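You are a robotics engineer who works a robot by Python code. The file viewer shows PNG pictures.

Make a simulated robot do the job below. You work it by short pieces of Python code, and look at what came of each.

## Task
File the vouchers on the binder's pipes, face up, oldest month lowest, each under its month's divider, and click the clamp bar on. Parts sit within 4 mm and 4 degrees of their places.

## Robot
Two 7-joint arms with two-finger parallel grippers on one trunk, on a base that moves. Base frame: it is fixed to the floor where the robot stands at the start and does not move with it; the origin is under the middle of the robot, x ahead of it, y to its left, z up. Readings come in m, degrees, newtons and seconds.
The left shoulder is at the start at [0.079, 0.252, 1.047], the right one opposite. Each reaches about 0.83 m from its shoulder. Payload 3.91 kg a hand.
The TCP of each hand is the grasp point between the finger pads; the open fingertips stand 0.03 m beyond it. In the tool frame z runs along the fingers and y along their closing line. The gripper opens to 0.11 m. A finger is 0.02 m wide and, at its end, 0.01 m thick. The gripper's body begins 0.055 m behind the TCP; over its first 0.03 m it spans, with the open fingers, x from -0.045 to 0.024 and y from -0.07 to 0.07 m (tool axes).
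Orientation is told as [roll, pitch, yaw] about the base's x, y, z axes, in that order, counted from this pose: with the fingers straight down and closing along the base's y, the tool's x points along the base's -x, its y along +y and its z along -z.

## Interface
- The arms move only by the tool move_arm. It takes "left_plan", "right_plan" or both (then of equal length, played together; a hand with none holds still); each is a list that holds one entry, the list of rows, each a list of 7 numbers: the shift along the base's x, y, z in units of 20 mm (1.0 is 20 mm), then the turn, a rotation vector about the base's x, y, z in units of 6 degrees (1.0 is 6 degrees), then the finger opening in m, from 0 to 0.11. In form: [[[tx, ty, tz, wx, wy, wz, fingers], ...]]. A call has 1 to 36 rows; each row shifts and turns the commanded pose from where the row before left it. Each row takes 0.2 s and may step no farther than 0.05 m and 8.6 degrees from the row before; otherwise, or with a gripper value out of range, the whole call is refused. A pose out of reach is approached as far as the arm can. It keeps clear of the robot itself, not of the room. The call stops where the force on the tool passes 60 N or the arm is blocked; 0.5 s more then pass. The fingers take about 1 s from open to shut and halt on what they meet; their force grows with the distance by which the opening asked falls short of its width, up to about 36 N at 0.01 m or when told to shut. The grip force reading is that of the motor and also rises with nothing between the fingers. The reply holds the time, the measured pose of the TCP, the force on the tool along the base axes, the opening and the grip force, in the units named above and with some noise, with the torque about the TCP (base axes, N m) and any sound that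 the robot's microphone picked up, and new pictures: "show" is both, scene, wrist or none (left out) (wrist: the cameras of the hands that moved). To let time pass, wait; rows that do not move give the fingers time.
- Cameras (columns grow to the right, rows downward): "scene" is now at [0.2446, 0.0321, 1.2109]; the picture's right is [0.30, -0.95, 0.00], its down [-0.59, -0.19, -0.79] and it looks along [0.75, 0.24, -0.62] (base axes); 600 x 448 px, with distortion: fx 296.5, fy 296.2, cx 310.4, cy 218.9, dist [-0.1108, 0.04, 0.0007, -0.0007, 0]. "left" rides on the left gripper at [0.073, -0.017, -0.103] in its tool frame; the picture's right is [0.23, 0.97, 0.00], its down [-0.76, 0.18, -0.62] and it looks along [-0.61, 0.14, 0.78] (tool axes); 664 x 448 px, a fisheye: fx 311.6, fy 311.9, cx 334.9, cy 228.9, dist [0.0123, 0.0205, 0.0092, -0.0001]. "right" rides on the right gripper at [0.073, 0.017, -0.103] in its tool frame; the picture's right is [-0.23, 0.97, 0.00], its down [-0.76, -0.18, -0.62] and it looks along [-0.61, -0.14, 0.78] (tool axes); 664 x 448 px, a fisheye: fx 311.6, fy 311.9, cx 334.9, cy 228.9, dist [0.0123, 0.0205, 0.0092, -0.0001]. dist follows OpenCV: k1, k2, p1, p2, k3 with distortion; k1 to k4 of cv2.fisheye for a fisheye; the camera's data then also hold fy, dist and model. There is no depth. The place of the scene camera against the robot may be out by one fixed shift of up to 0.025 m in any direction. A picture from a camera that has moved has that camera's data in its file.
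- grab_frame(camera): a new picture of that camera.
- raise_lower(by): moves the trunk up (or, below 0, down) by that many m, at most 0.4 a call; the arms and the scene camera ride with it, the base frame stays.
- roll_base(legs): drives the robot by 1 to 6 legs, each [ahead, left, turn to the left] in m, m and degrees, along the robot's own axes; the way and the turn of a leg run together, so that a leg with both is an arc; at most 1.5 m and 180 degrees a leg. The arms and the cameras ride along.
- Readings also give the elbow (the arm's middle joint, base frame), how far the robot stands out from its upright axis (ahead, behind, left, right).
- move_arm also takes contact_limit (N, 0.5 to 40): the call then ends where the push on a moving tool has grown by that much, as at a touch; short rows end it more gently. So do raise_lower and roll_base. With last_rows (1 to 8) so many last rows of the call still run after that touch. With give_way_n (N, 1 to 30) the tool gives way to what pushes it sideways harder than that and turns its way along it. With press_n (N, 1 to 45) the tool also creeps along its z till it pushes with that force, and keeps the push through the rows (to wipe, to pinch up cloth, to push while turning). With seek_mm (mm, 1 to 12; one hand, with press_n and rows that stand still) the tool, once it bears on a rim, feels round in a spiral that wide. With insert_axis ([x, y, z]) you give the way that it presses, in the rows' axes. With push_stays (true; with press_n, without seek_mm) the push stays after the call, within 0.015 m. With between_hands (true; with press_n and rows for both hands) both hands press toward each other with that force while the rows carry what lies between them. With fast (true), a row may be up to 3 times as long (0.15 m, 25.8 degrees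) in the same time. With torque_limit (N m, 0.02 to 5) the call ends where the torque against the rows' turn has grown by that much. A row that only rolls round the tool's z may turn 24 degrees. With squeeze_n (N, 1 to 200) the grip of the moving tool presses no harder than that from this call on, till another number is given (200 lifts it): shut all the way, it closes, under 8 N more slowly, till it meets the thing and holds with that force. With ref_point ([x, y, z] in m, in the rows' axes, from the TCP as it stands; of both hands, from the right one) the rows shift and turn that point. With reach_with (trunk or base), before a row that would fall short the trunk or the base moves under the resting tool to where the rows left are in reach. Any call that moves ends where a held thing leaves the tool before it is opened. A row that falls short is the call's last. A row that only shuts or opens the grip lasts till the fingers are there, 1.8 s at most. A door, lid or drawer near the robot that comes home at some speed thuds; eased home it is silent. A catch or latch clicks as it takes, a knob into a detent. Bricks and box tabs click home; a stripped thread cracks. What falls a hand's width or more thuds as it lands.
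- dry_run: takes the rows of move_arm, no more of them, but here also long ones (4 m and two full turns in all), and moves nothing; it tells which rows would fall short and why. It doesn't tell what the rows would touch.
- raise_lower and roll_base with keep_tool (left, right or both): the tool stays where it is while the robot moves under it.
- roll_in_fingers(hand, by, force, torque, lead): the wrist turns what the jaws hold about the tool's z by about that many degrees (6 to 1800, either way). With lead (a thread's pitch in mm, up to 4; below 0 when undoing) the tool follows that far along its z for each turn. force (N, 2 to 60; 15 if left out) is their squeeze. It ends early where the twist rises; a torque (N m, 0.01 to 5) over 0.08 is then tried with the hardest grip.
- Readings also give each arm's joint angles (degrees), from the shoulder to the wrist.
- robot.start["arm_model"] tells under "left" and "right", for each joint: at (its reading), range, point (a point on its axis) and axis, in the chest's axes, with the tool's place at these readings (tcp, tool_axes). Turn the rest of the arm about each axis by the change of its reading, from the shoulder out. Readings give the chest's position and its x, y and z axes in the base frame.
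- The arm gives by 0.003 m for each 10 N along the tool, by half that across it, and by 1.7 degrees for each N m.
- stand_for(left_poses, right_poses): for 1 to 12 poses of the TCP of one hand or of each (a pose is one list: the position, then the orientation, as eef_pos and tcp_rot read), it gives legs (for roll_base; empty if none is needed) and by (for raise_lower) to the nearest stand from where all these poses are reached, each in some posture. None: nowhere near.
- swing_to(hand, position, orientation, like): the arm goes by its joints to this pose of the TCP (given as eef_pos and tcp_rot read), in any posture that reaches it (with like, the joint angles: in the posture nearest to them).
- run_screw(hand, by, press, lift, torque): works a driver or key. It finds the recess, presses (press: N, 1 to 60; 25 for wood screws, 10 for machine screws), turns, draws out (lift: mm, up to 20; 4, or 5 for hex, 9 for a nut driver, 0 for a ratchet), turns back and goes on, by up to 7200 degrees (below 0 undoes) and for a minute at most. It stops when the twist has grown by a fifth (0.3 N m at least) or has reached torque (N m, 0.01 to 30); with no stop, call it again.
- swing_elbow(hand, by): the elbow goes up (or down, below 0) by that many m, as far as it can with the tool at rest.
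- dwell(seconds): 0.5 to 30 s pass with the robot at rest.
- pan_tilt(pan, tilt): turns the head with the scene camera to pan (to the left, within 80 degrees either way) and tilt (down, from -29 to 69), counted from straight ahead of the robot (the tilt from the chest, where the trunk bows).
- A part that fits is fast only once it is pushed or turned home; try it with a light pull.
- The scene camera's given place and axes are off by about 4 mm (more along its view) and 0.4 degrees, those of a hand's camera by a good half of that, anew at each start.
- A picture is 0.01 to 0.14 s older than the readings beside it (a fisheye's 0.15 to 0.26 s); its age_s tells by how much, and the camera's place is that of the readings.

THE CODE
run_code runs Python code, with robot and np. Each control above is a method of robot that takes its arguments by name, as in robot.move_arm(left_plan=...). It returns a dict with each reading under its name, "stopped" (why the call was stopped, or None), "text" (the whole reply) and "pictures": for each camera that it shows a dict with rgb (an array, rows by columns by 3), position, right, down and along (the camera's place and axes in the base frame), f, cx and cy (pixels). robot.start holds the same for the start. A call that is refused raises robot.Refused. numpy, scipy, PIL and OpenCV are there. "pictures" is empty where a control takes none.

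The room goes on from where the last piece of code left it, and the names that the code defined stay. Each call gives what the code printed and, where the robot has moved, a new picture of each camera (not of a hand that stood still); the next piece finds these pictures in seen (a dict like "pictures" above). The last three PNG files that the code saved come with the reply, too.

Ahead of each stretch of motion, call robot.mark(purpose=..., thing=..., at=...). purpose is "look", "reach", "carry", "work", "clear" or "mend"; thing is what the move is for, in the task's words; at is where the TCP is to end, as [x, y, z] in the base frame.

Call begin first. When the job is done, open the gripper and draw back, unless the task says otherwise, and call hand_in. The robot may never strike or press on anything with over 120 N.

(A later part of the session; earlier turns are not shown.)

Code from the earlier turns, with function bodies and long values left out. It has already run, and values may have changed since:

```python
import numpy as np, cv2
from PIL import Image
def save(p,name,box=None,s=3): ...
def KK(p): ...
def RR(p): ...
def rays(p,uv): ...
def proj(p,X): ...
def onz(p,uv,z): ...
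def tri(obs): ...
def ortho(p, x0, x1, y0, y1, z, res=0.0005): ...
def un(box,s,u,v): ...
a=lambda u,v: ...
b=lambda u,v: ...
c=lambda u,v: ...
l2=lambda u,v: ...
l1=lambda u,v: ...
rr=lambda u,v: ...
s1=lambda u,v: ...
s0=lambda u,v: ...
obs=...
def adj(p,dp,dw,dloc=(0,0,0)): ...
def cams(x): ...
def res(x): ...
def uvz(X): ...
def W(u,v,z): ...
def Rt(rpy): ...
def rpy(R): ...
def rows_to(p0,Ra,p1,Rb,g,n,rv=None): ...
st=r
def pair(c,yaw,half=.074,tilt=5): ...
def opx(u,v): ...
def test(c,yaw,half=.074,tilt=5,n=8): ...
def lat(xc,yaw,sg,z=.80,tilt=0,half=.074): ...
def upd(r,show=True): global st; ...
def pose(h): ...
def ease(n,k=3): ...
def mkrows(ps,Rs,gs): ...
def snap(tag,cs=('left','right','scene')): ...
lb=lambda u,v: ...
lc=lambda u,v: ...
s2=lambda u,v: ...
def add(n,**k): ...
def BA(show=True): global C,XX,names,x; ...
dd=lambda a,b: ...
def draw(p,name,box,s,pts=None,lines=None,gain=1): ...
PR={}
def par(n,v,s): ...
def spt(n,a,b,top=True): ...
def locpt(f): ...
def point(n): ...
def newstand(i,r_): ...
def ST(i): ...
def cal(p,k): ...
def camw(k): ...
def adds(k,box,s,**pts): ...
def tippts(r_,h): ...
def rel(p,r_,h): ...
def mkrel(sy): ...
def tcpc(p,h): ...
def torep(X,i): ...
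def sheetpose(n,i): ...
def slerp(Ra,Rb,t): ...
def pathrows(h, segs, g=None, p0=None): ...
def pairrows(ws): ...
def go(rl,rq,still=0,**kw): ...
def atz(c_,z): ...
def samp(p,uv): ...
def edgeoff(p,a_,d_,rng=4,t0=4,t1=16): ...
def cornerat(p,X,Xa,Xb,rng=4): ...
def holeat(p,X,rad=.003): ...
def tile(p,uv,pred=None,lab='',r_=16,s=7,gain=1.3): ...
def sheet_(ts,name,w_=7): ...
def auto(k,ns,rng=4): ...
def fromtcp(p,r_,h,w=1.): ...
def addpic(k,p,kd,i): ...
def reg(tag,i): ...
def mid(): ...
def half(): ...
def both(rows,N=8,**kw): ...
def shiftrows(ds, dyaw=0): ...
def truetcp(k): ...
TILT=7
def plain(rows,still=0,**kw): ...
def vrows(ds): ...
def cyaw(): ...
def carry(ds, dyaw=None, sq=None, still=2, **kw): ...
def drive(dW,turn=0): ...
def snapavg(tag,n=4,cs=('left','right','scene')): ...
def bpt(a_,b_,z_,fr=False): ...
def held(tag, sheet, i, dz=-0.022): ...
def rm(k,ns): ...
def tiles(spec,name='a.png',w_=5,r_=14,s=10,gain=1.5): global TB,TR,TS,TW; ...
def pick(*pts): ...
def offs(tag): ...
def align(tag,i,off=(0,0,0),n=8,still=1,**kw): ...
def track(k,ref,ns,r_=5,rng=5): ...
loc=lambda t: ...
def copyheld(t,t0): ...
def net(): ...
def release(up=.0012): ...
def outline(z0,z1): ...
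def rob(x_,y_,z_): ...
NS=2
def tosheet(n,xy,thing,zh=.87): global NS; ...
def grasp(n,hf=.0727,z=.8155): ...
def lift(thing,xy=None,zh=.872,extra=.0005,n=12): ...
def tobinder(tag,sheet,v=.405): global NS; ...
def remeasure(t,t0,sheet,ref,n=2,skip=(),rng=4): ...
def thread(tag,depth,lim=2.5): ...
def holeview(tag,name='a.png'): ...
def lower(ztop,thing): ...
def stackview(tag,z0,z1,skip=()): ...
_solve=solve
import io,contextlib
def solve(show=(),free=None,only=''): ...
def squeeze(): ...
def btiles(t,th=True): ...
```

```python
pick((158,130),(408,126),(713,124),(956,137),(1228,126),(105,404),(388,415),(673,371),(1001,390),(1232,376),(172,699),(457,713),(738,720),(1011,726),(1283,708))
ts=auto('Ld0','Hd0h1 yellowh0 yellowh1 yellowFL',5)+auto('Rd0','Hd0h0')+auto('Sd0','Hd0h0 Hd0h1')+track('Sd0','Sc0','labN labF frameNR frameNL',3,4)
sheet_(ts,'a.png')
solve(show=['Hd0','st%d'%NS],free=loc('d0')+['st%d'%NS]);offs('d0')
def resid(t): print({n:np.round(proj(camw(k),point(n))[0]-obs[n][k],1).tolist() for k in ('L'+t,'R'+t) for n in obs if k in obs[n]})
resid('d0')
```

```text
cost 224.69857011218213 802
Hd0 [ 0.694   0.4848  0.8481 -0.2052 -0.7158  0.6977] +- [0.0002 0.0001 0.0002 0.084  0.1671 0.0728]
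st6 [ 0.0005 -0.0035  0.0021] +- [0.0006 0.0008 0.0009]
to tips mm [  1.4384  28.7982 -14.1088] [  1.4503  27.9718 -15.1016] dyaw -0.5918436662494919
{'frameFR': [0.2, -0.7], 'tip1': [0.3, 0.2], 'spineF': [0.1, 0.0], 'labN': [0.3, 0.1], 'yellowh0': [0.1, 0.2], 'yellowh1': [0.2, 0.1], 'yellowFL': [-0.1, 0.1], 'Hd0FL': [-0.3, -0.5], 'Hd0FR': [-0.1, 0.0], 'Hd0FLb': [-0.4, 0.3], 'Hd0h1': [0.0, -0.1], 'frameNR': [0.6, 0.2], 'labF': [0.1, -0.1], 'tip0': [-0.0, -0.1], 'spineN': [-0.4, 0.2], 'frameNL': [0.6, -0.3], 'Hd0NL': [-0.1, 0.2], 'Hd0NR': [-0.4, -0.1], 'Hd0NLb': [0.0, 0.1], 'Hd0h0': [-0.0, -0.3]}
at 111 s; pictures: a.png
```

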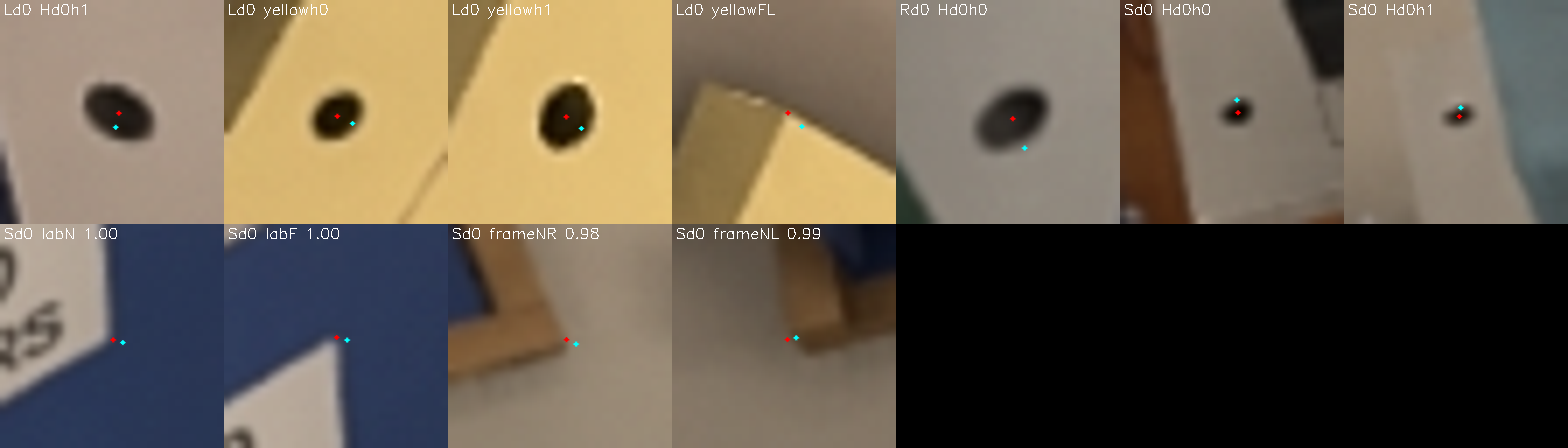

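```python
HDZ=-.024
align('d0',NS,(0,.0003,.0042),n=8,still=2)
remeasure('d1','d0','nov','b3',skip=('nov',))
```

```text
to tips mm [  1.4384  28.7982 -14.1088] [  1.4503  27.9718 -15.1016] dyaw -0.5918436662494919
t 112.6 stopped: None
left [0.5499, 0.6962, 0.8631] [0.0, -5.6, -158.0] uvz [0.773  0.4355 0.8631] F [11.8 -0.1 -0.8] T [ 0.01 -0.33 -0.07] g 0.0609 0.2
right [0.4071, 0.6396, 0.8597] [0.2, -6.3, 22.1] uvz [0.6194 0.4373 0.8597] F [-13.3  -0.3  -0.8] T [0.03 0.3  0.01] g 0.0611 1.0
   left_mean force: [11.75, 4.76, -0.28]
   right_mean force: [-11.55, -4.65, -0.98]
   left joints allow a turn about the tool's z of: [240.0, -100.0]
   right joints allow a turn about the tool's z of: [290.0, -60.0]
   robot x, y, heading: [-0.0343, 0.5321, 0.0]
   chest position: [0.0287, 0.5322, 1.0593]
mid [0.6962 0.4364 0.8614] half 0.07682278307897994
hole shift px [ 0.0744 -0.2457]
hole shift px [-0.1649 -0.5085]
cost 232.21775477685713 836
Hd1 [ 0.6955  0.5136  0.8374  0.0686 -0.4894  0.0966] +- [0.0002 0.0001 0.0002 0.0862 0.164  0.0722]
to tips mm [-0.0363 -0.4779 -3.5164] [-0.0334 -0.467  -4.1965] dyaw 0.007798932465570772
at 113 s; pictures: scene, right, left, a.png
```

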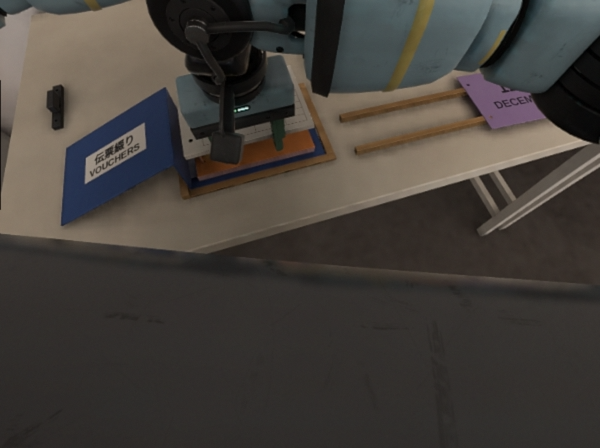

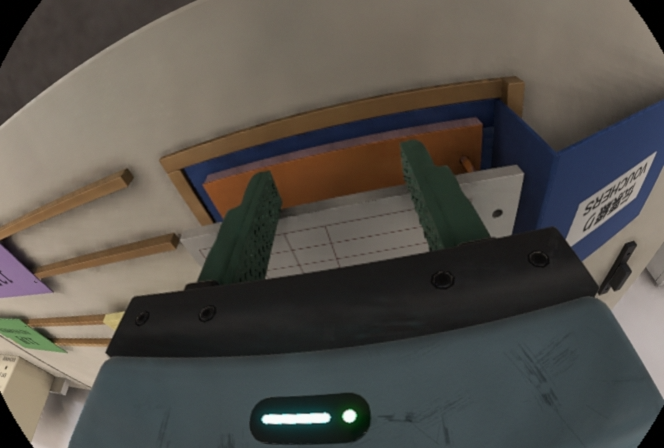

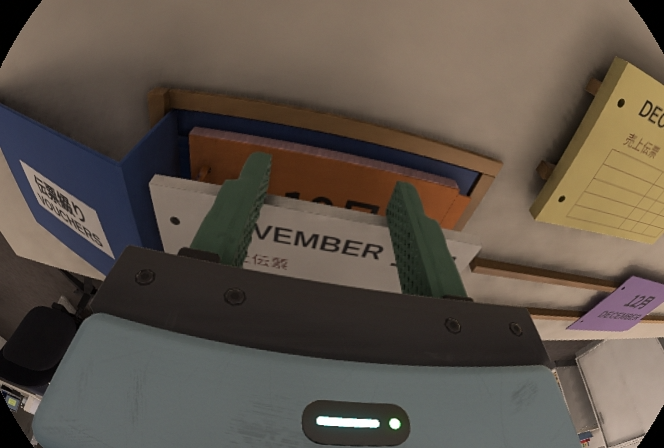

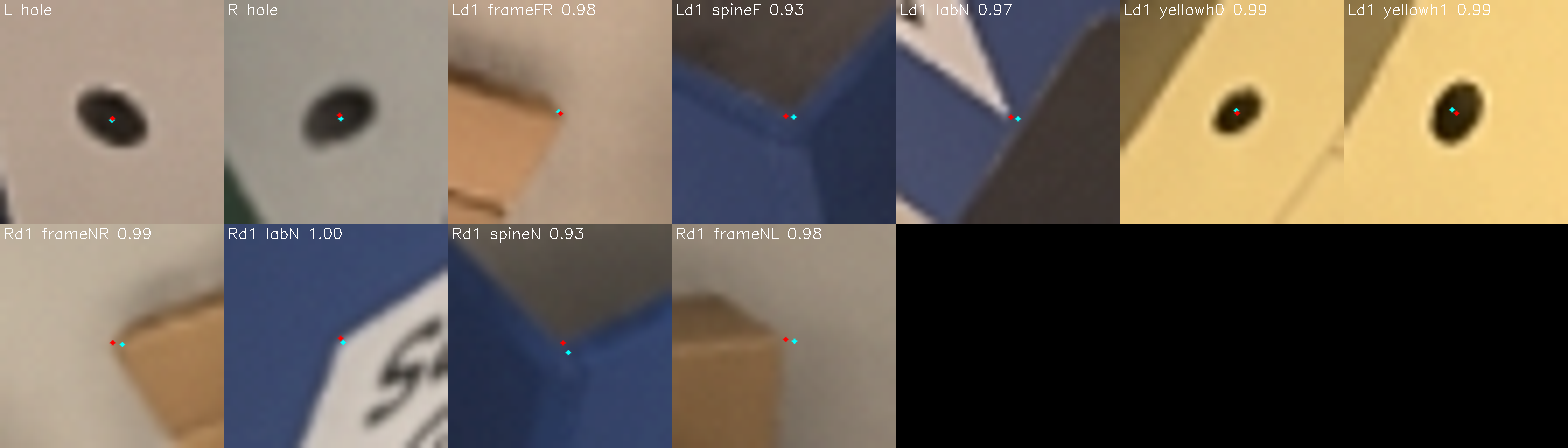

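```python
thread('d1',.011);holeview('d2')
```

```text
to tips mm [-0.0363 -0.4779 -3.5164] [-0.0334 -0.467  -4.1965] dyaw 0.007798932465570772
t 114.5 stopped: stopped in row 7 (right hand): the force on the tool changed by as much as was asked; the commanded pose now lies on the row's line, as far along as the tool got
left [0.5501, 0.696, 0.8601] [0.0, -5.7, -157.6] uvz [0.7731 0.4352 0.8601] F [-0.9 -0.5  0. ] T [-0.01 -0.01  0.  ] g 0.0608 0.0
right [0.4098, 0.6402, 0.8552] [0.1, -6.2, 22.3] uvz [0.6221 0.4368 0.8552] F [-0.6  0.  -0.7] T [-0.   -0.01  0.04] g 0.0611 0.1
   left joints allow a turn about the tool's z of: [240.0, -100.0]
   right joints allow a turn about the tool's z of: [290.0, -60.0]
   robot x, y, heading: [-0.0343, 0.5321, 0.0]
   chest position: [0.0286, 0.5322, 1.0593]
   stopped in row 7 (right hand): the force on the tool changed by as much as was asked; the commanded pose now lies on the row's line, as far along as the tool got
mid [0.6976 0.436  0.8577] half 0.07553432994341051
net force [-1.49 -0.47 -0.7 ]
at 115 s; pictures: scene, right, left, a.png
```

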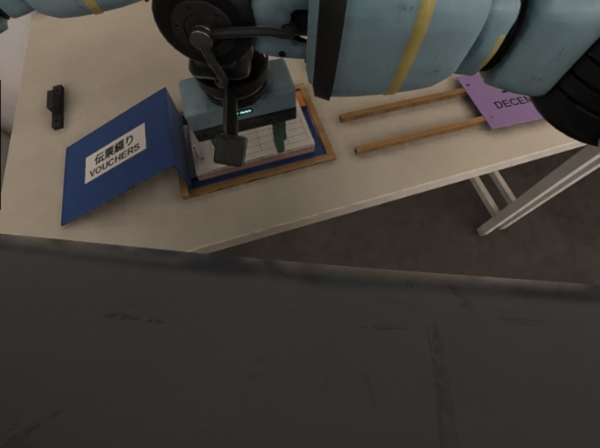

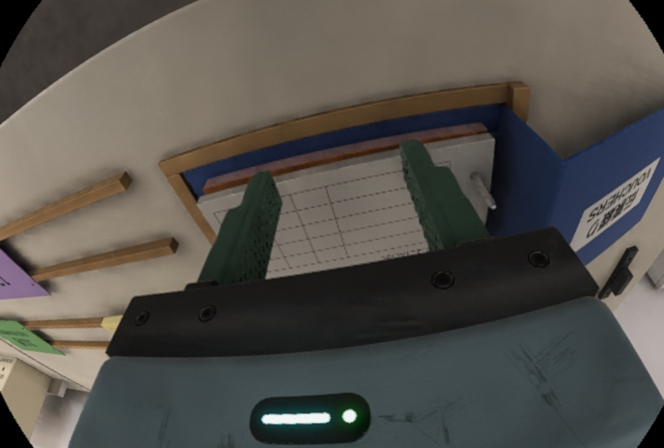

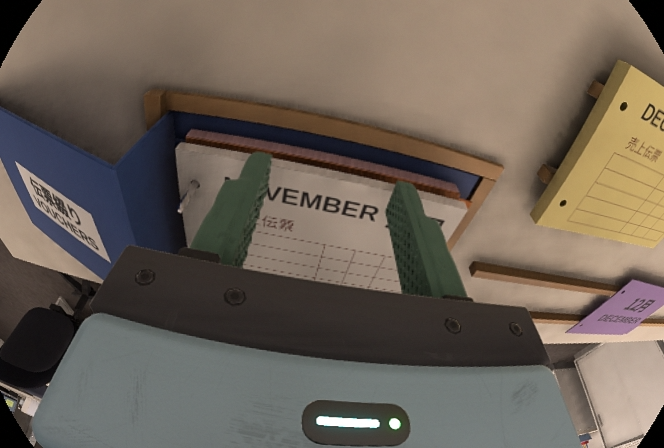

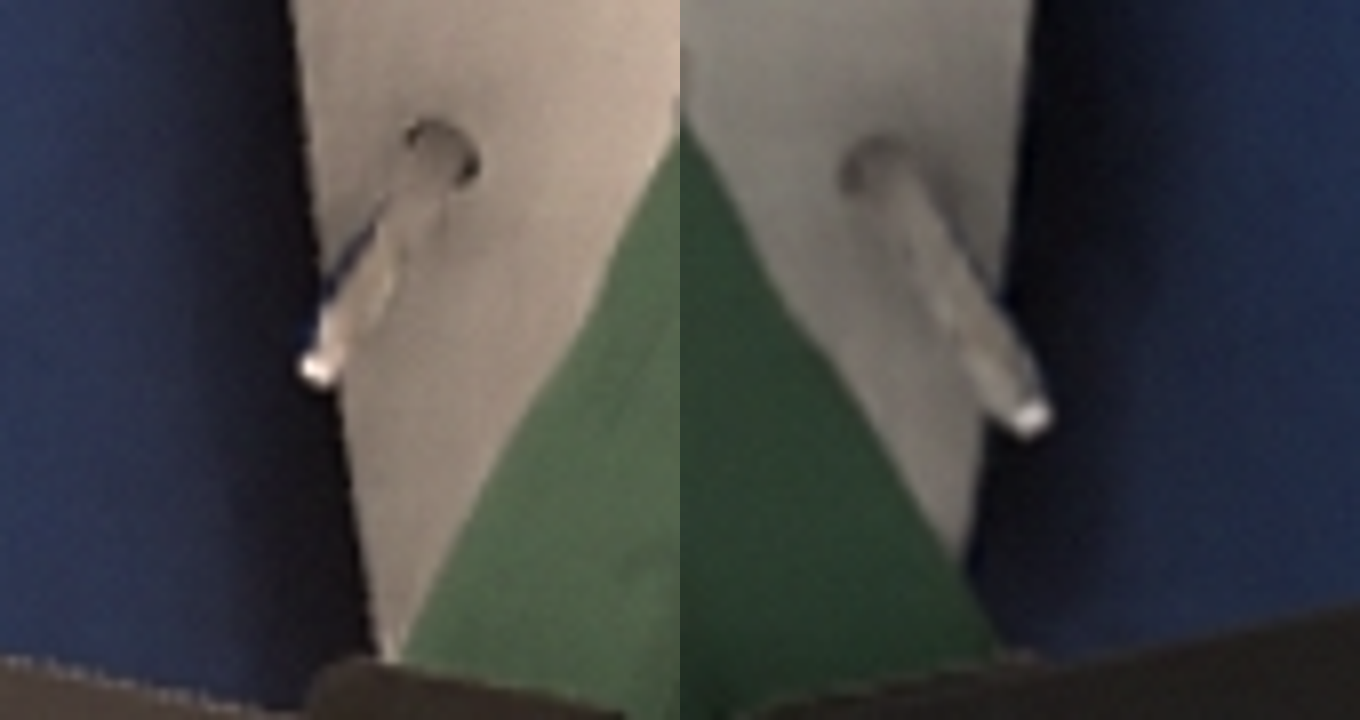

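```python
o=snapavg('d3',2);reg('d3',NS);held('d3','nov',NS,-.055);PR['Hd3'][1][3:5]=10
ts=track('Ld3','Ld1','frameFR spineF yellowh0 yellowh1 labN')+track('Rd3','Rd1','frameNR spineN frameNL labN');solve(free=loc('d3'))
tiles([('Ld3','Hd3FL Hd3FR Hd3FLb Hd3h1 tip1'),('Rd3','Hd3NL Hd3NR Hd3NLb Hd3h0 tip0')],r_=20,s=7)
draw(o['scene'],'b.png',(160,80,350,210),7,gain=1.5);
```

```text
cost 236.718960221111 854
at 115 s; pictures: a.png, b.png
```

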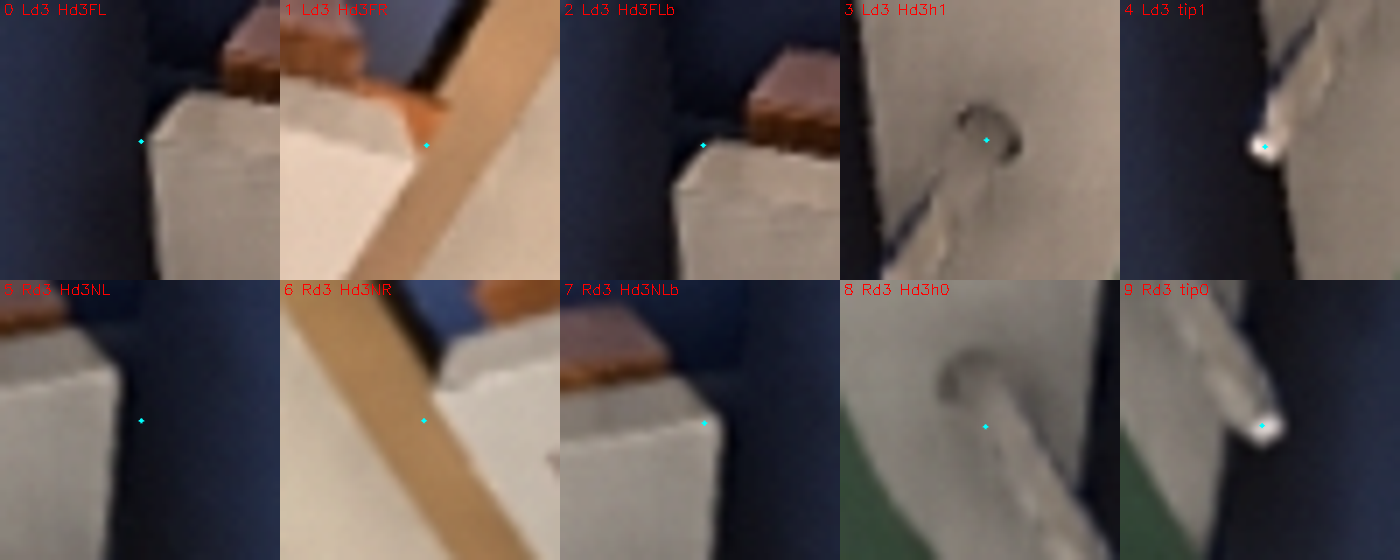

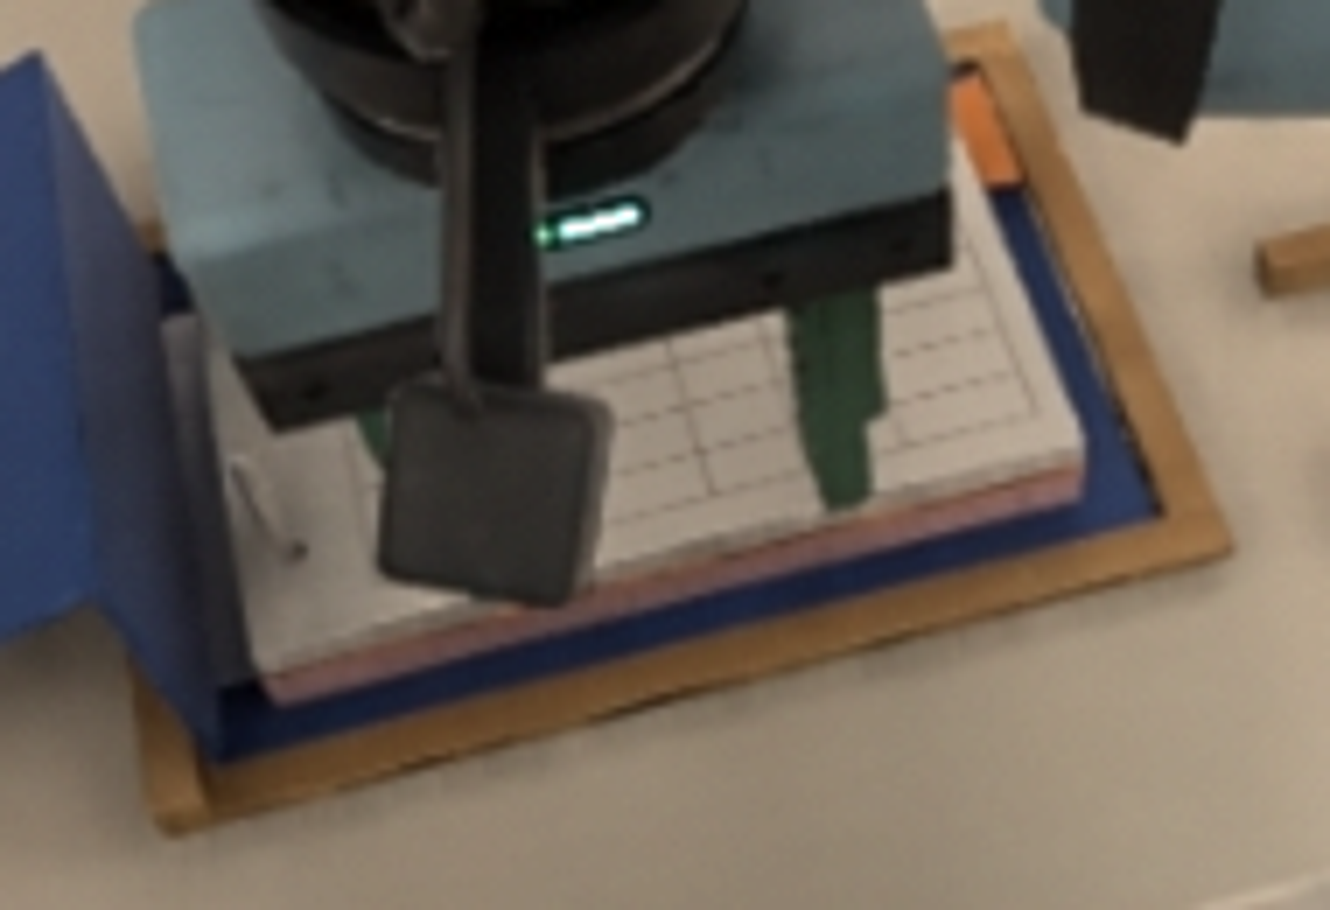

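```python
print({k:o[k]['age_s'] for k in ('left','right','scene')})
upd(robot.dwell(seconds=.6))
o=snapavg('d4',2);reg('d4',NS);held('d4','nov',NS,-.062);PR['Hd4'][1][3:5]=10
ts=track('Ld4','Ld1','frameFR spineF yellowh0 yellowh1 labN')+track('Rd4','Rd1','frameNR spineN frameNL labN');solve(free=loc('d4'))
tiles([('Ld4','Hd4FL Hd4FR Hd4FLb Hd4h1 tip1'),('Rd4','Hd4NL Hd4NR Hd4NLb Hd4h0 tip0')],r_=20,s=7)
Image.fromarray(np.vstack([draw(camw('Ld4'),None,(100,80,550,250),3,gain=1.3),draw(camw('Rd4'),None,(130,70,580,240),3,gain=1.3)])).save('b.png')
```

```text
{'left': 0.177, 'right': 0.173, 'scene': 0.039}
t 115.1 stopped: None
left [0.5502, 0.696, 0.86] [0.0, -5.7, -157.6] uvz [0.7732 0.4352 0.86  ] F [-0.2 -0.   0.2] T [ 0.01 -0.03 -0.01] g 0.0608 0.0
right [0.4097, 0.64, 0.8552] [0.1, -6.3, 22.3] uvz [0.6219 0.4367 0.8552] F [-0.2 -0.4  0.1] T [ 0.01 -0.    0.03] g 0.0611 0.1
   left_mean force: [0.12, -0.07, -0.05]
   right_mean force: [0.21, -0.23, 0.08]
   robot x, y, heading: [-0.0343, 0.5321, 0.0]
   chest position: [0.0286, 0.5322, 1.0593]
cost 238.21975200597237 872
at 115 s; pictures: scene, a.png, b.png
```

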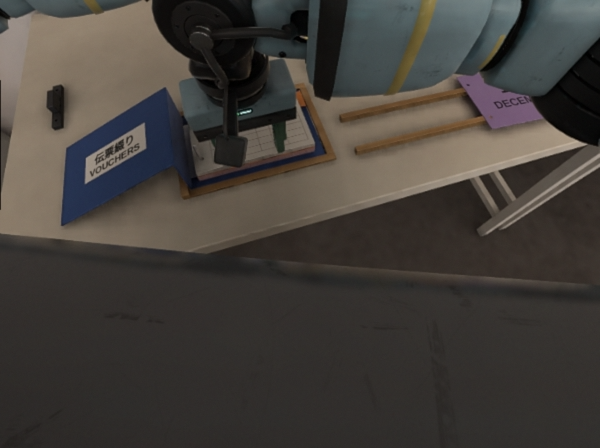

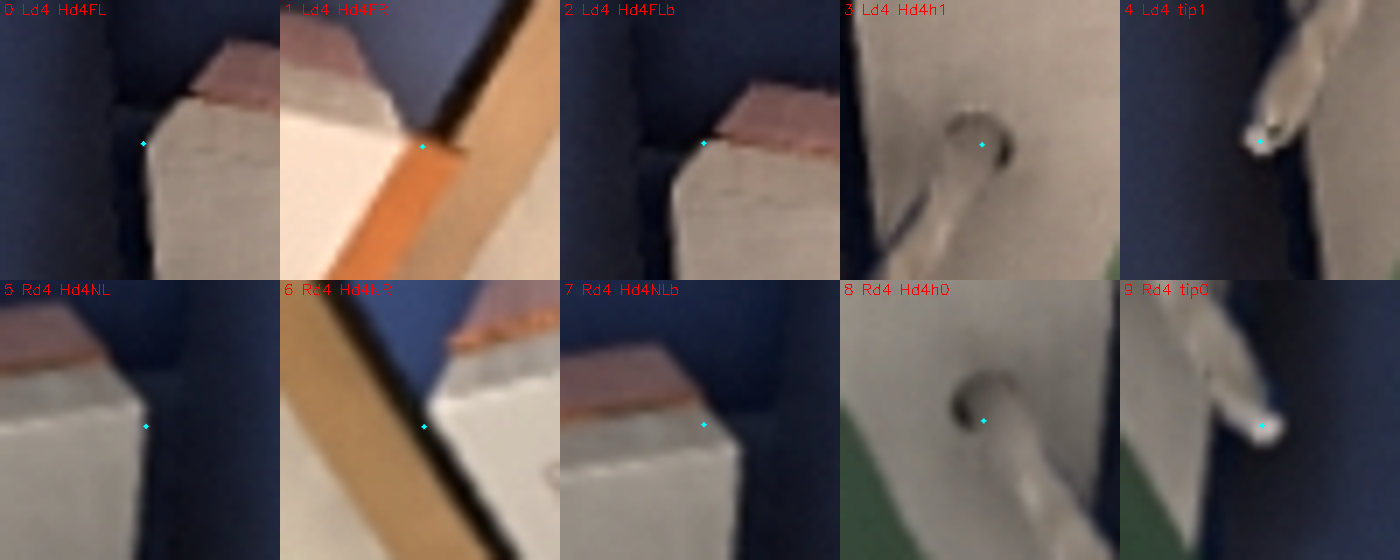

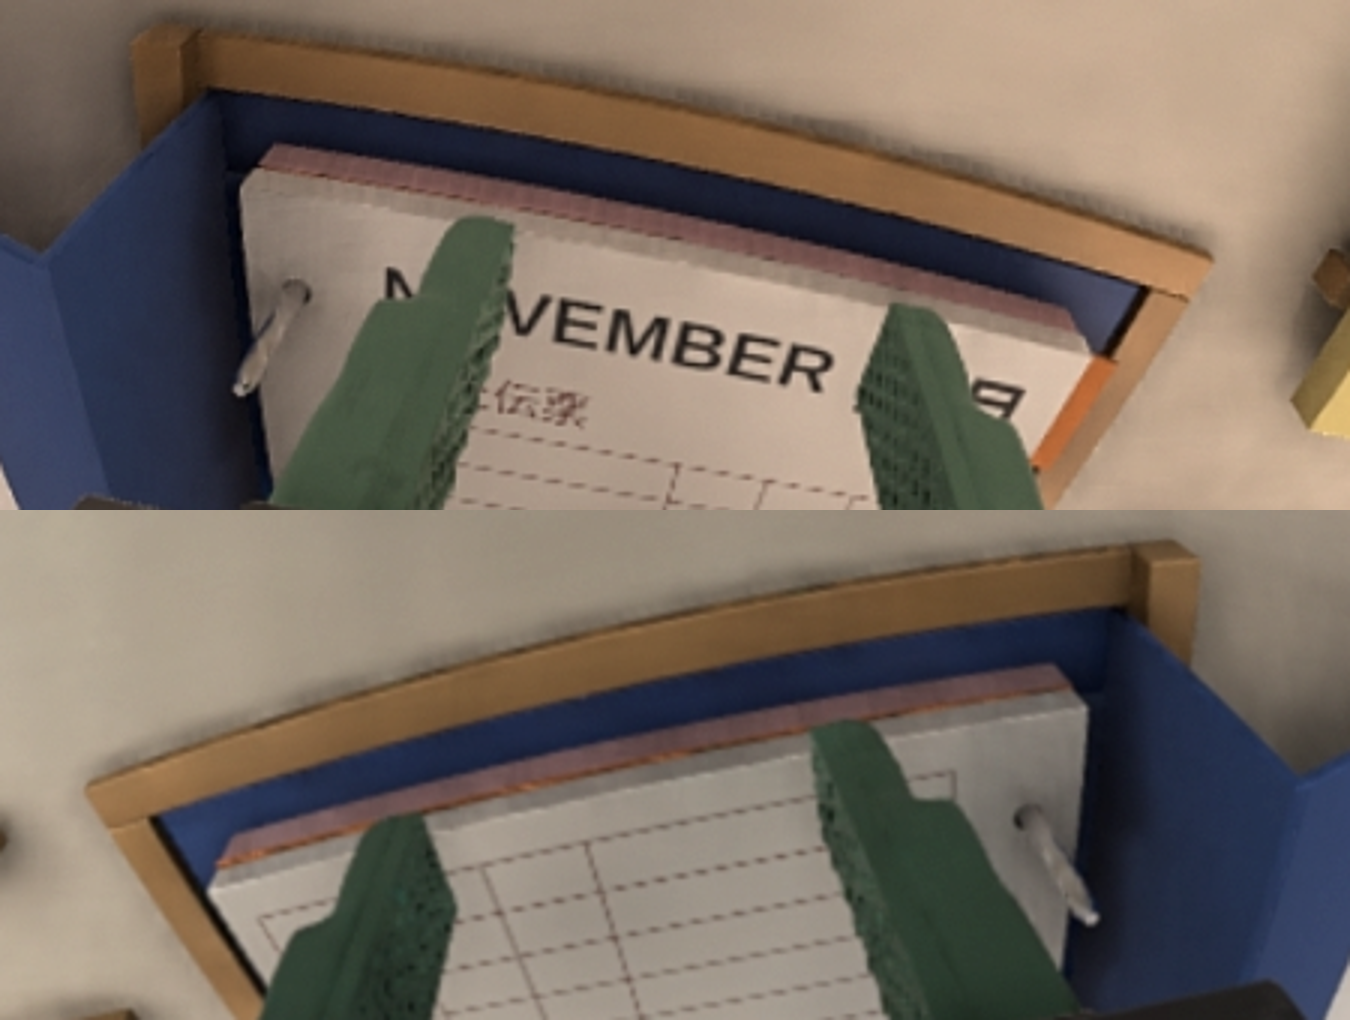

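```python
pick((146,142),(409,137),(712,135),(979,144),(147,403),(425,400),(703,399),(985,402),(1260,139),(1265,428))
solve(show=['Hd4'],free=loc('d4'));offs('d4')
robot.mark(purpose="clear",thing="November vouchers",at=list(rob(.50,.07,.87)))
def tosheet(n,xy,thing,zh=.87):
    global NS
    cs,yw=sheetpose(n,NS)
    ws=[(atz(mid(),.86),cyaw(),.086,2)] if mid()[2]<.85 else []
    go(*pairrows(ws+[(rob(*xy,zh),yw,.088,4)]))
    robot.mark(purpose="reach",thing=thing,at=list(pair(atz(cs,.816),yw,.076)[1][0]))
    drive(cs-mid());NS+=1;newstand(NS,st)
tosheet('g',(.58,.09),"November divider")
o=snapavg('g0',2);reg('g0',NS)
tiles([('Lg0','gFL gFR gh1 pFR'),('Rg0','gNL gNR gh0 pFR')],w_=4,r_=20,s=7,gain=1.2)
```

```text
cost 251.92532707125045 892
Hd4 [0.6954 0.5128 0.7939 0.1325 0.1785 0.142 ] +- [0.0002 0.0001 0.0002 0.1229 0.2148 0.0766]
Ld4 0.37 {'Hd4FLb': [-0.7, 1.0]}
to tips mm [ 0.0749  0.3938 39.524 ] [ 0.0754  0.341  39.7717] dyaw -0.0378246985507604
t 116.8 stopped: None
left [0.6282, 0.65, 0.8695] [-0.1, -7.1, -161.9] uvz [0.8279 0.363  0.8695] F [ 0.9  0.3 -0.4] T [0.   0.01 0.02] g 0.0608 0.0
right [0.46, 0.5948, 0.8712] [-0.1, -7.1, 18.2] uvz [0.6513 0.3758 0.8712] F [ 0.1  0.5 -0.4] T [ 0.03 -0.01  0.01] g 0.0611 0.1
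   left joints allow a turn about the tool's z of: [220.0, -120.0]
   right joints allow a turn about the tool's z of: [290.0, -50.0]
   robot x, y, heading: [-0.0343, 0.5321, 0.0]
   chest position: [0.0285, 0.5323, 1.0593]
leg [0.3185419210563236, -0.5521144524856223, 0]
t 122.1 stopped: None
left [0.9477, 0.1035, 0.869] [-0.1, -7.0, -162.0] uvz [ 0.9161 -0.2639  0.869 ] F [ 1.3 -0.3  0. ] T [-0.03  0.01 -0.01] g 0.0608 0.1
right [0.7805, 0.0494, 0.8715] [-0.2, -7.0, 18.1] uvz [ 0.7409 -0.2505  0.8715] F [-0.  -0.3  0.2] T [-0.   -0.01  0.01] g 0.0611 0.0
   robot x, y, heading: [0.2864, -0.0139, -0.3]
   chest position: [0.3469, -0.0131, 1.0586]
mid [ 0.8285 -0.2572  0.8702]
at 122 s; pictures: scene, right, left, a.png
```

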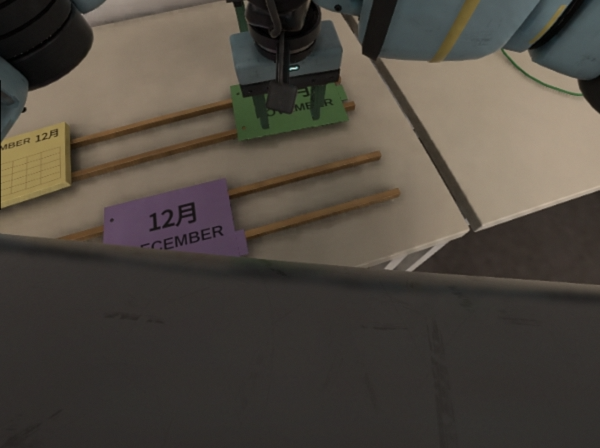

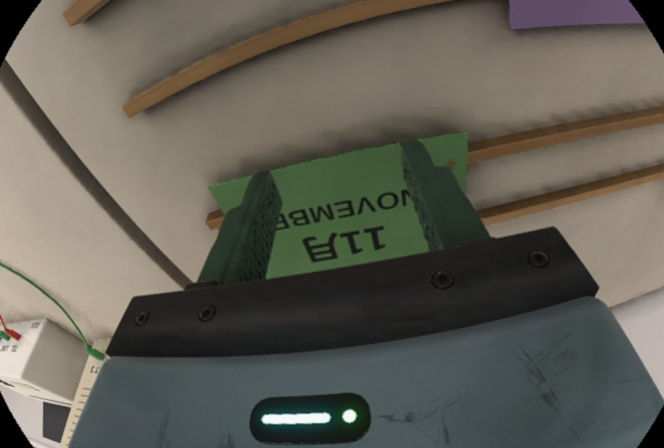

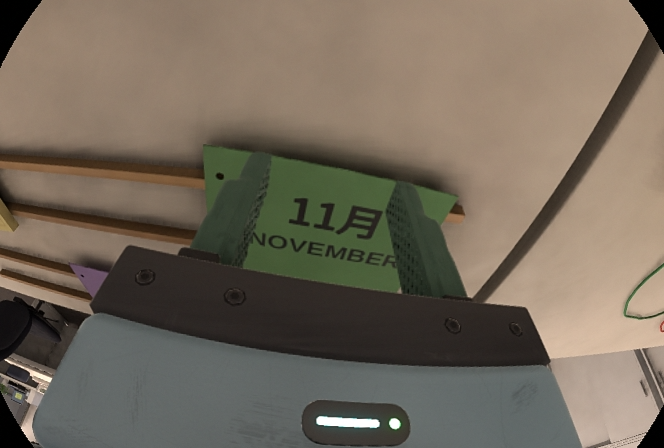

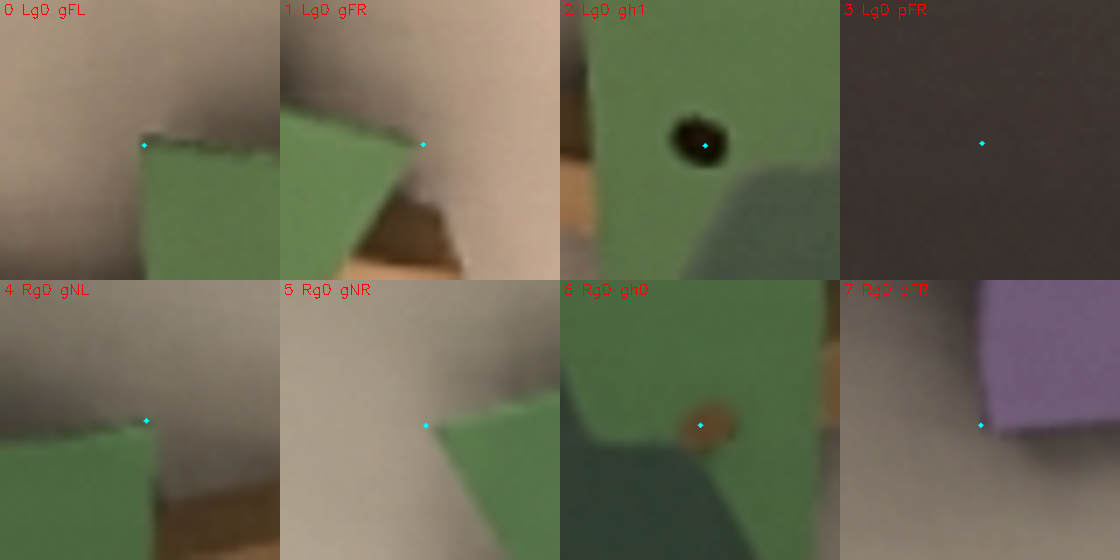

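```python
pick((140,136),(422,146),(699,141),(156,424),(432,427),(707,427),(989,434))
solve(show=['g','st%d'%NS],free=loc('g0')+['st%d'%NS,'g'])
def grasp(n,tag,hf=.0727,z=.8158):
    cs,yw=sheetpose(n,NS);sl=[];sr=[]
    for c_,hf_,k in [(atz(cs,.835),.085,3),(atz(cs,z),.083,2),(atz(cs,z),.0775,2),(atz(cs,z),hf,3)]:
        (pf,Rf),(pn,Rn)=pair(c_,yw,hf_,TILT);sl.append((pf,Rf,k));sr.append((pn,Rn,k))
    p0={h:(torep(truetcp(h[0].upper()+tag)[0],NS),pose(h)[1]) for h in ('left','right')}
    for h in p0: print(h,'fit-reading mm',uvz(p0[h][0]-pose(h)[0])*1000)
    go(pathrows('left',sl,p0=p0['left']),pathrows('right',sr,p0=p0['right']),still=2);print(uvz(mid()),half(),'squeeze',squeeze());net()
grasp('g','g0')
if 6<squeeze()<18: lift("November divider",(.53,.10),zh=.874,extra=float(np.clip((13-squeeze())/4500,-.0008,.0015)))
```

```text
cost 253.80725122288158 906
st7 [-0.     -0.0024  0.0031] +- [0.0008 0.0012 0.0017]
g [ 0.8255 -0.2643 -3.9605  0.001 ] +- [0.0001 0.0001 0.0406 0.0001]
Ld4 0.37 {'Hd4FLb': [-0.7, 1.0]}
left fit-reading mm [-0.4943  0.3135  0.2157]
right fit-reading mm [-0.1403  0.3442 -0.6857]
t 124.9 stopped: None
left [0.9384, 0.0953, 0.8184] [-0.1, -6.3, -161.7] uvz [ 0.9044 -0.2679  0.8184] F [10.9 -0.1  0.8] T [-0.03 -0.29  0.04] g 0.0608 0.6
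right [0.793, 0.0452, 0.8146] [0.0, -6.4, 18.3] uvz [ 0.7508 -0.2591  0.8146] F [-11.    0.8   1.8] T [0.05 0.22 0.  ] g 0.0611 0.0
   left_mean force: [11.14, 2.97, 0.2]
   right_mean force: [-9.82, -2.8, 1.81]
   left joints allow a turn about the tool's z of: [220.0, -110.0]
   right joints allow a turn about the tool's z of: [300.0, -50.0]
   robot x, y, heading: [0.2865, -0.0141, -0.3]
   chest position: [0.3469, -0.0139, 1.0584]
[ 0.8276 -0.2635  0.8165] 0.07691815455404528 squeeze 10.86984935498188
net force [ 1.29 -0.34  2.01]
t 127.8 stopped: None
left [0.8864, 0.1131, 0.8754] [0.0, -6.2, -157.3] uvz [ 0.863  -0.2317  0.8754] F [10.  -0.3  0.4] T [ 0.02 -0.27  0.08] g 0.0608 0.2
right [0.7451, 0.0542, 0.8707] [0.2, -6.4, 22.6] uvz [ 0.7099 -0.2326  0.8707] F [-10.2   0.1  -0.2] T [-0.    0.28  0.06] g 0.0611 0.2
   left_mean force: [10.69, 3.91, -0.3]
   right_mean force: [-10.81, -3.51, -0.08]
   left joints allow a turn about the tool's z of: [240.0, -100.0]
   right joints allow a turn about the tool's z of: [290.0, -60.0]
   robot x, y, heading: [0.2865, -0.0141, -0.3]
   chest position: [0.347, -0.0139, 1.0584]
mid [ 0.7865 -0.2321  0.873 ] half 0.07657837488481979
net force [ 0.04  0.42 -0.38]
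at 128 s; pictures: scene, right, left
```

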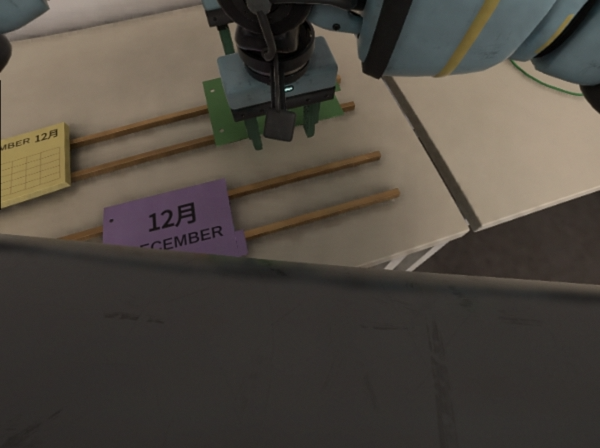

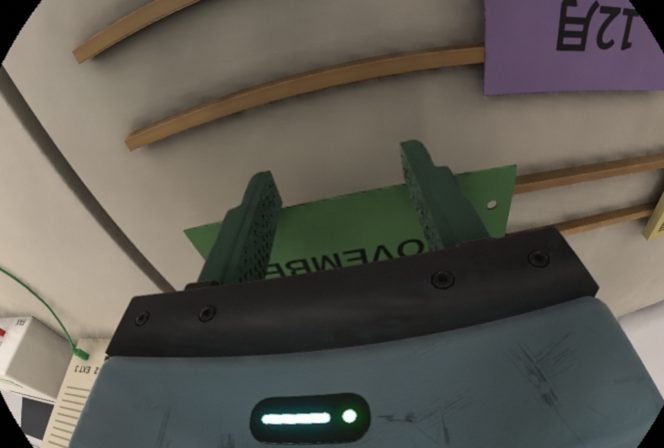

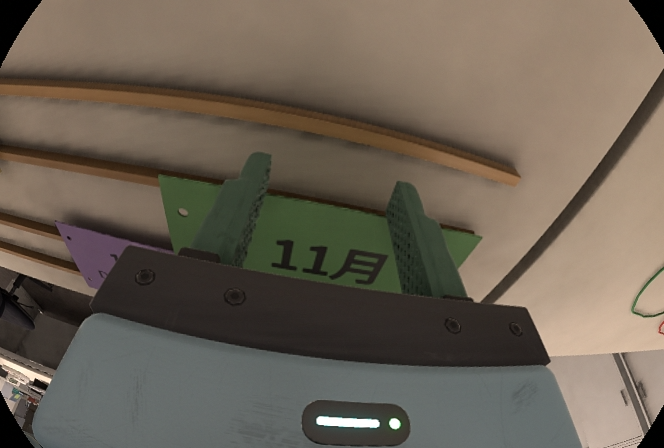

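```python
tobinder('e0','g');btiles('e0',False)
```

```text
leg [-0.32746291387581294, 0.5538338869826628, 0]
t 149.4 stopped: None
left [0.5627, 0.6658, 0.8747] [-0.1, -6.3, -157.6] uvz [0.7733 0.4025 0.8747] F [11.3  0.  -0.9] T [ 0.02 -0.25 -0.02] g 0.0608 0.2
right [0.4211, 0.6084, 0.8721] [0.3, -6.3, 22.4] uvz [0.6205 0.4031 0.8721] F [-11.    0.4  -0.1] T [0.01 0.28 0.02] g 0.0611 0.2
   robot x, y, heading: [-0.0422, 0.5421, -0.7]
   chest position: [0.0217, 0.542, 1.0578]
mid [0.6969 0.4028 0.8734]
at 149 s; pictures: scene, right, left, a.png
```

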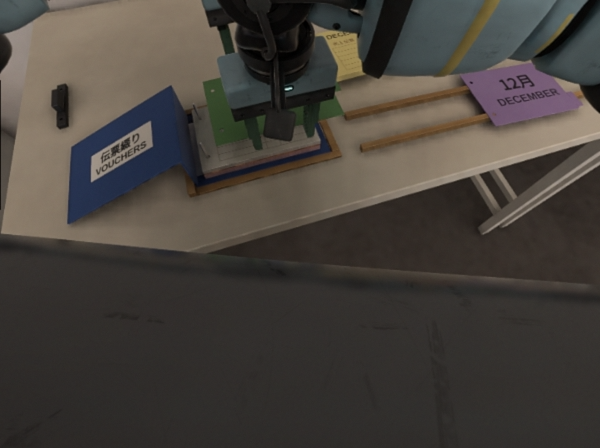

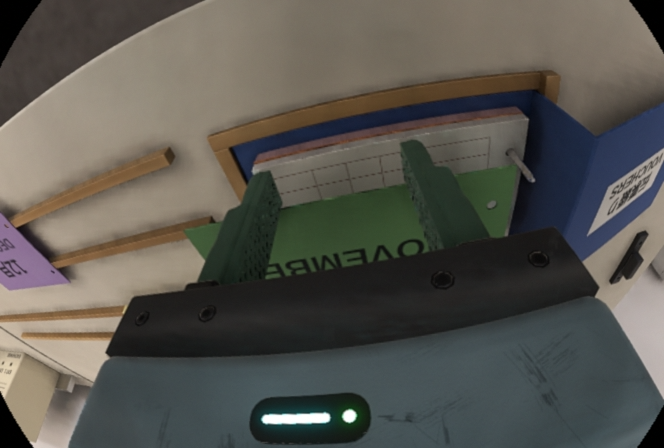

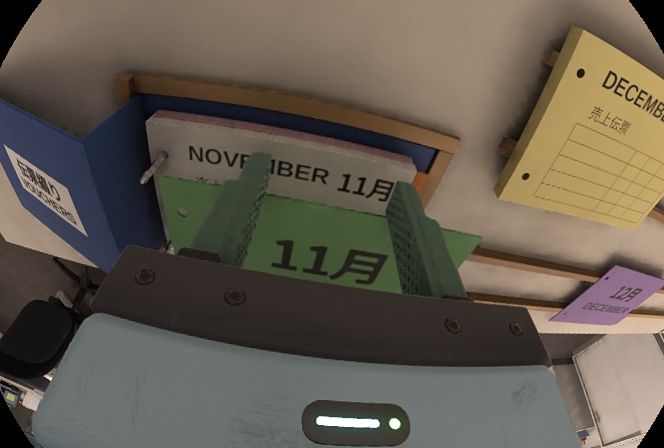

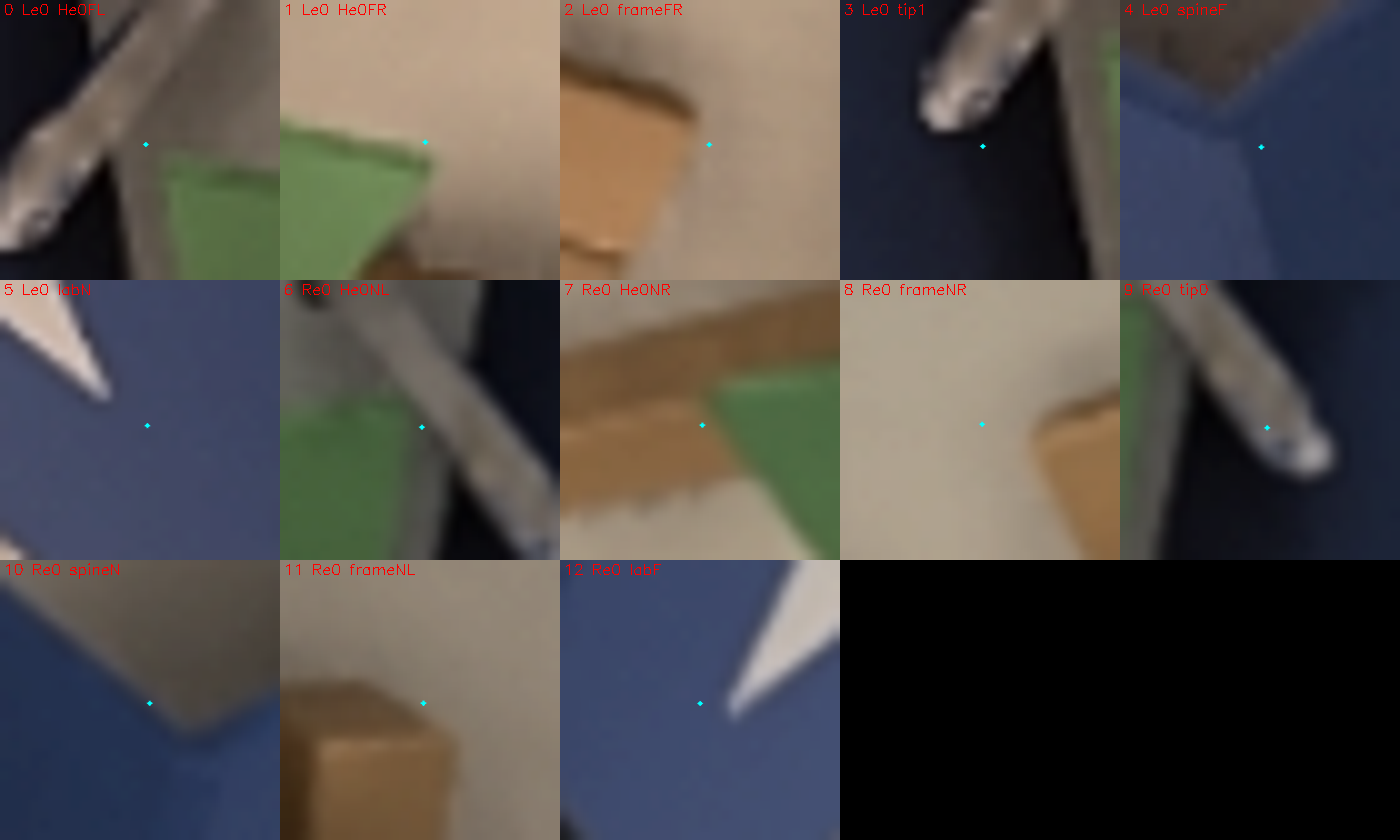

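```python
pick((160,164),(436,164),(698,116),(945,110),(1222,105),(114,406),(412,402),(702,386),(1027,432),(1310,453),(190,736),(459,738),(724,724))
solve(free=loc('e0')+['st%d'%NS])
ts=auto('Le0','He0h1 yellowh0 yellowh1 yellowFL',5)+auto('Re0','He0h0')+auto('Se0','He0h0 He0h1')+track('Se0','Sc0','labN labF frameNR frameNL',3,4)
sheet_(ts,'b.png')
solve(show=['He0','st%d'%NS],free=loc('e0')+['st%d'%NS]);e_,dy=offs('e0');resid('e0')
if abs(dy)<1.5 and abs(e_[0])<.008 and .025<e_[1]<.045:
    align('e0',NS,(0,0,.0042),n=8,still=3)
    remeasure('e1','e0','g','b3',skip=('nov',))
```

```text
cost 257.4673314083557 932
Ld4 0.37 {'Hd4FLb': [-0.7, 1.0]}
cost 269.0892890695055 954
He0 [ 0.6941  0.4784  0.8488  0.1229 -1.2716  0.0294] +- [0.0002 0.0002 0.0002 0.0912 0.1794 0.0775]
st8 [-0.0005 -0.0038  0.0017] +- [0.0006 0.0008 0.001 ]
Ld4 0.37 {'Hd4FLb': [-0.7, 1.0]}
to tips mm [  1.4156  34.7424 -14.4369] [  1.4351  34.8482 -16.2037] dyaw 0.07577596032879512
{'frameFR': [-0.0, -0.3], 'tip1': [0.1, 0.3], 'spineF': [-0.1, 0.2], 'labN': [0.1, -0.4], 'yellowh0': [0.1, 0.1], 'yellowh1': [0.1, 0.1], 'yellowFL': [-0.1, 0.1], 'He0FL': [-0.5, 0.1], 'He0FR': [-0.0, -0.0], 'He0h1': [0.3, -0.3], 'frameNR': [0.1, 0.3], 'labF': [-0.2, -0.3], 'tip0': [-0.3, 0.0], 'spineN': [-0.2, 0.2], 'frameNL': [0.3, -0.4], 'He0NL': [0.0, -0.1], 'He0NR': [-0.1, -0.0], 'He0h0': [0.4, 0.1]}
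to tips mm [  1.4156  34.7424 -14.4369] [  1.4351  34.8482 -16.2037] dyaw 0.07577596032879512
t 151.7 stopped: None
left [0.5499, 0.6974, 0.8621] [-0.1, -6.3, -157.7] uvz [0.7734 0.4366 0.8621] F [11.  -0.1  0.3] T [ 0.06 -0.28  0.02] g 0.0608 0.3
right [0.4091, 0.6393, 0.8606] [0.3, -6.3, 22.3] uvz [0.6211 0.4363 0.8606] F [-11.2   0.4  -0.9] T [-0.05  0.27 -0.02] g 0.0611 0.7
   left_mean force: [10.42, 4.32, 0.26]
   right_mean force: [-10.01, -4.27, -0.38]
   left joints allow a turn about the tool's z of: [240.0, -100.0]
   right joints allow a turn about the tool's z of: [290.0, -60.0]
   robot x, y, heading: [-0.0422, 0.5419, -0.7]
   chest position: [0.0216, 0.5418, 1.0574]
mid [0.6972 0.4364 0.8614] half 0.07616183427412974
hole shift px [ 0.3313 -0.1602]
hole shift px [0.2    0.2861]
cost 272.3741919839607 984
He1 [ 0.6956  0.5124  0.8376  0.2258 -0.7691 -0.0954] +- [0.0002 0.0002 0.0002 0.0912 0.1838 0.0758]
Ld4 0.37 {'Hd4FLb': [-0.7, 1.0]}
to tips mm [-0.0886  0.6461 -3.4966] [-0.0815  0.9255 -4.5649] dyaw 0.20013751902785976
at 152 s; pictures: scene, right, left, b.png, a.png
```

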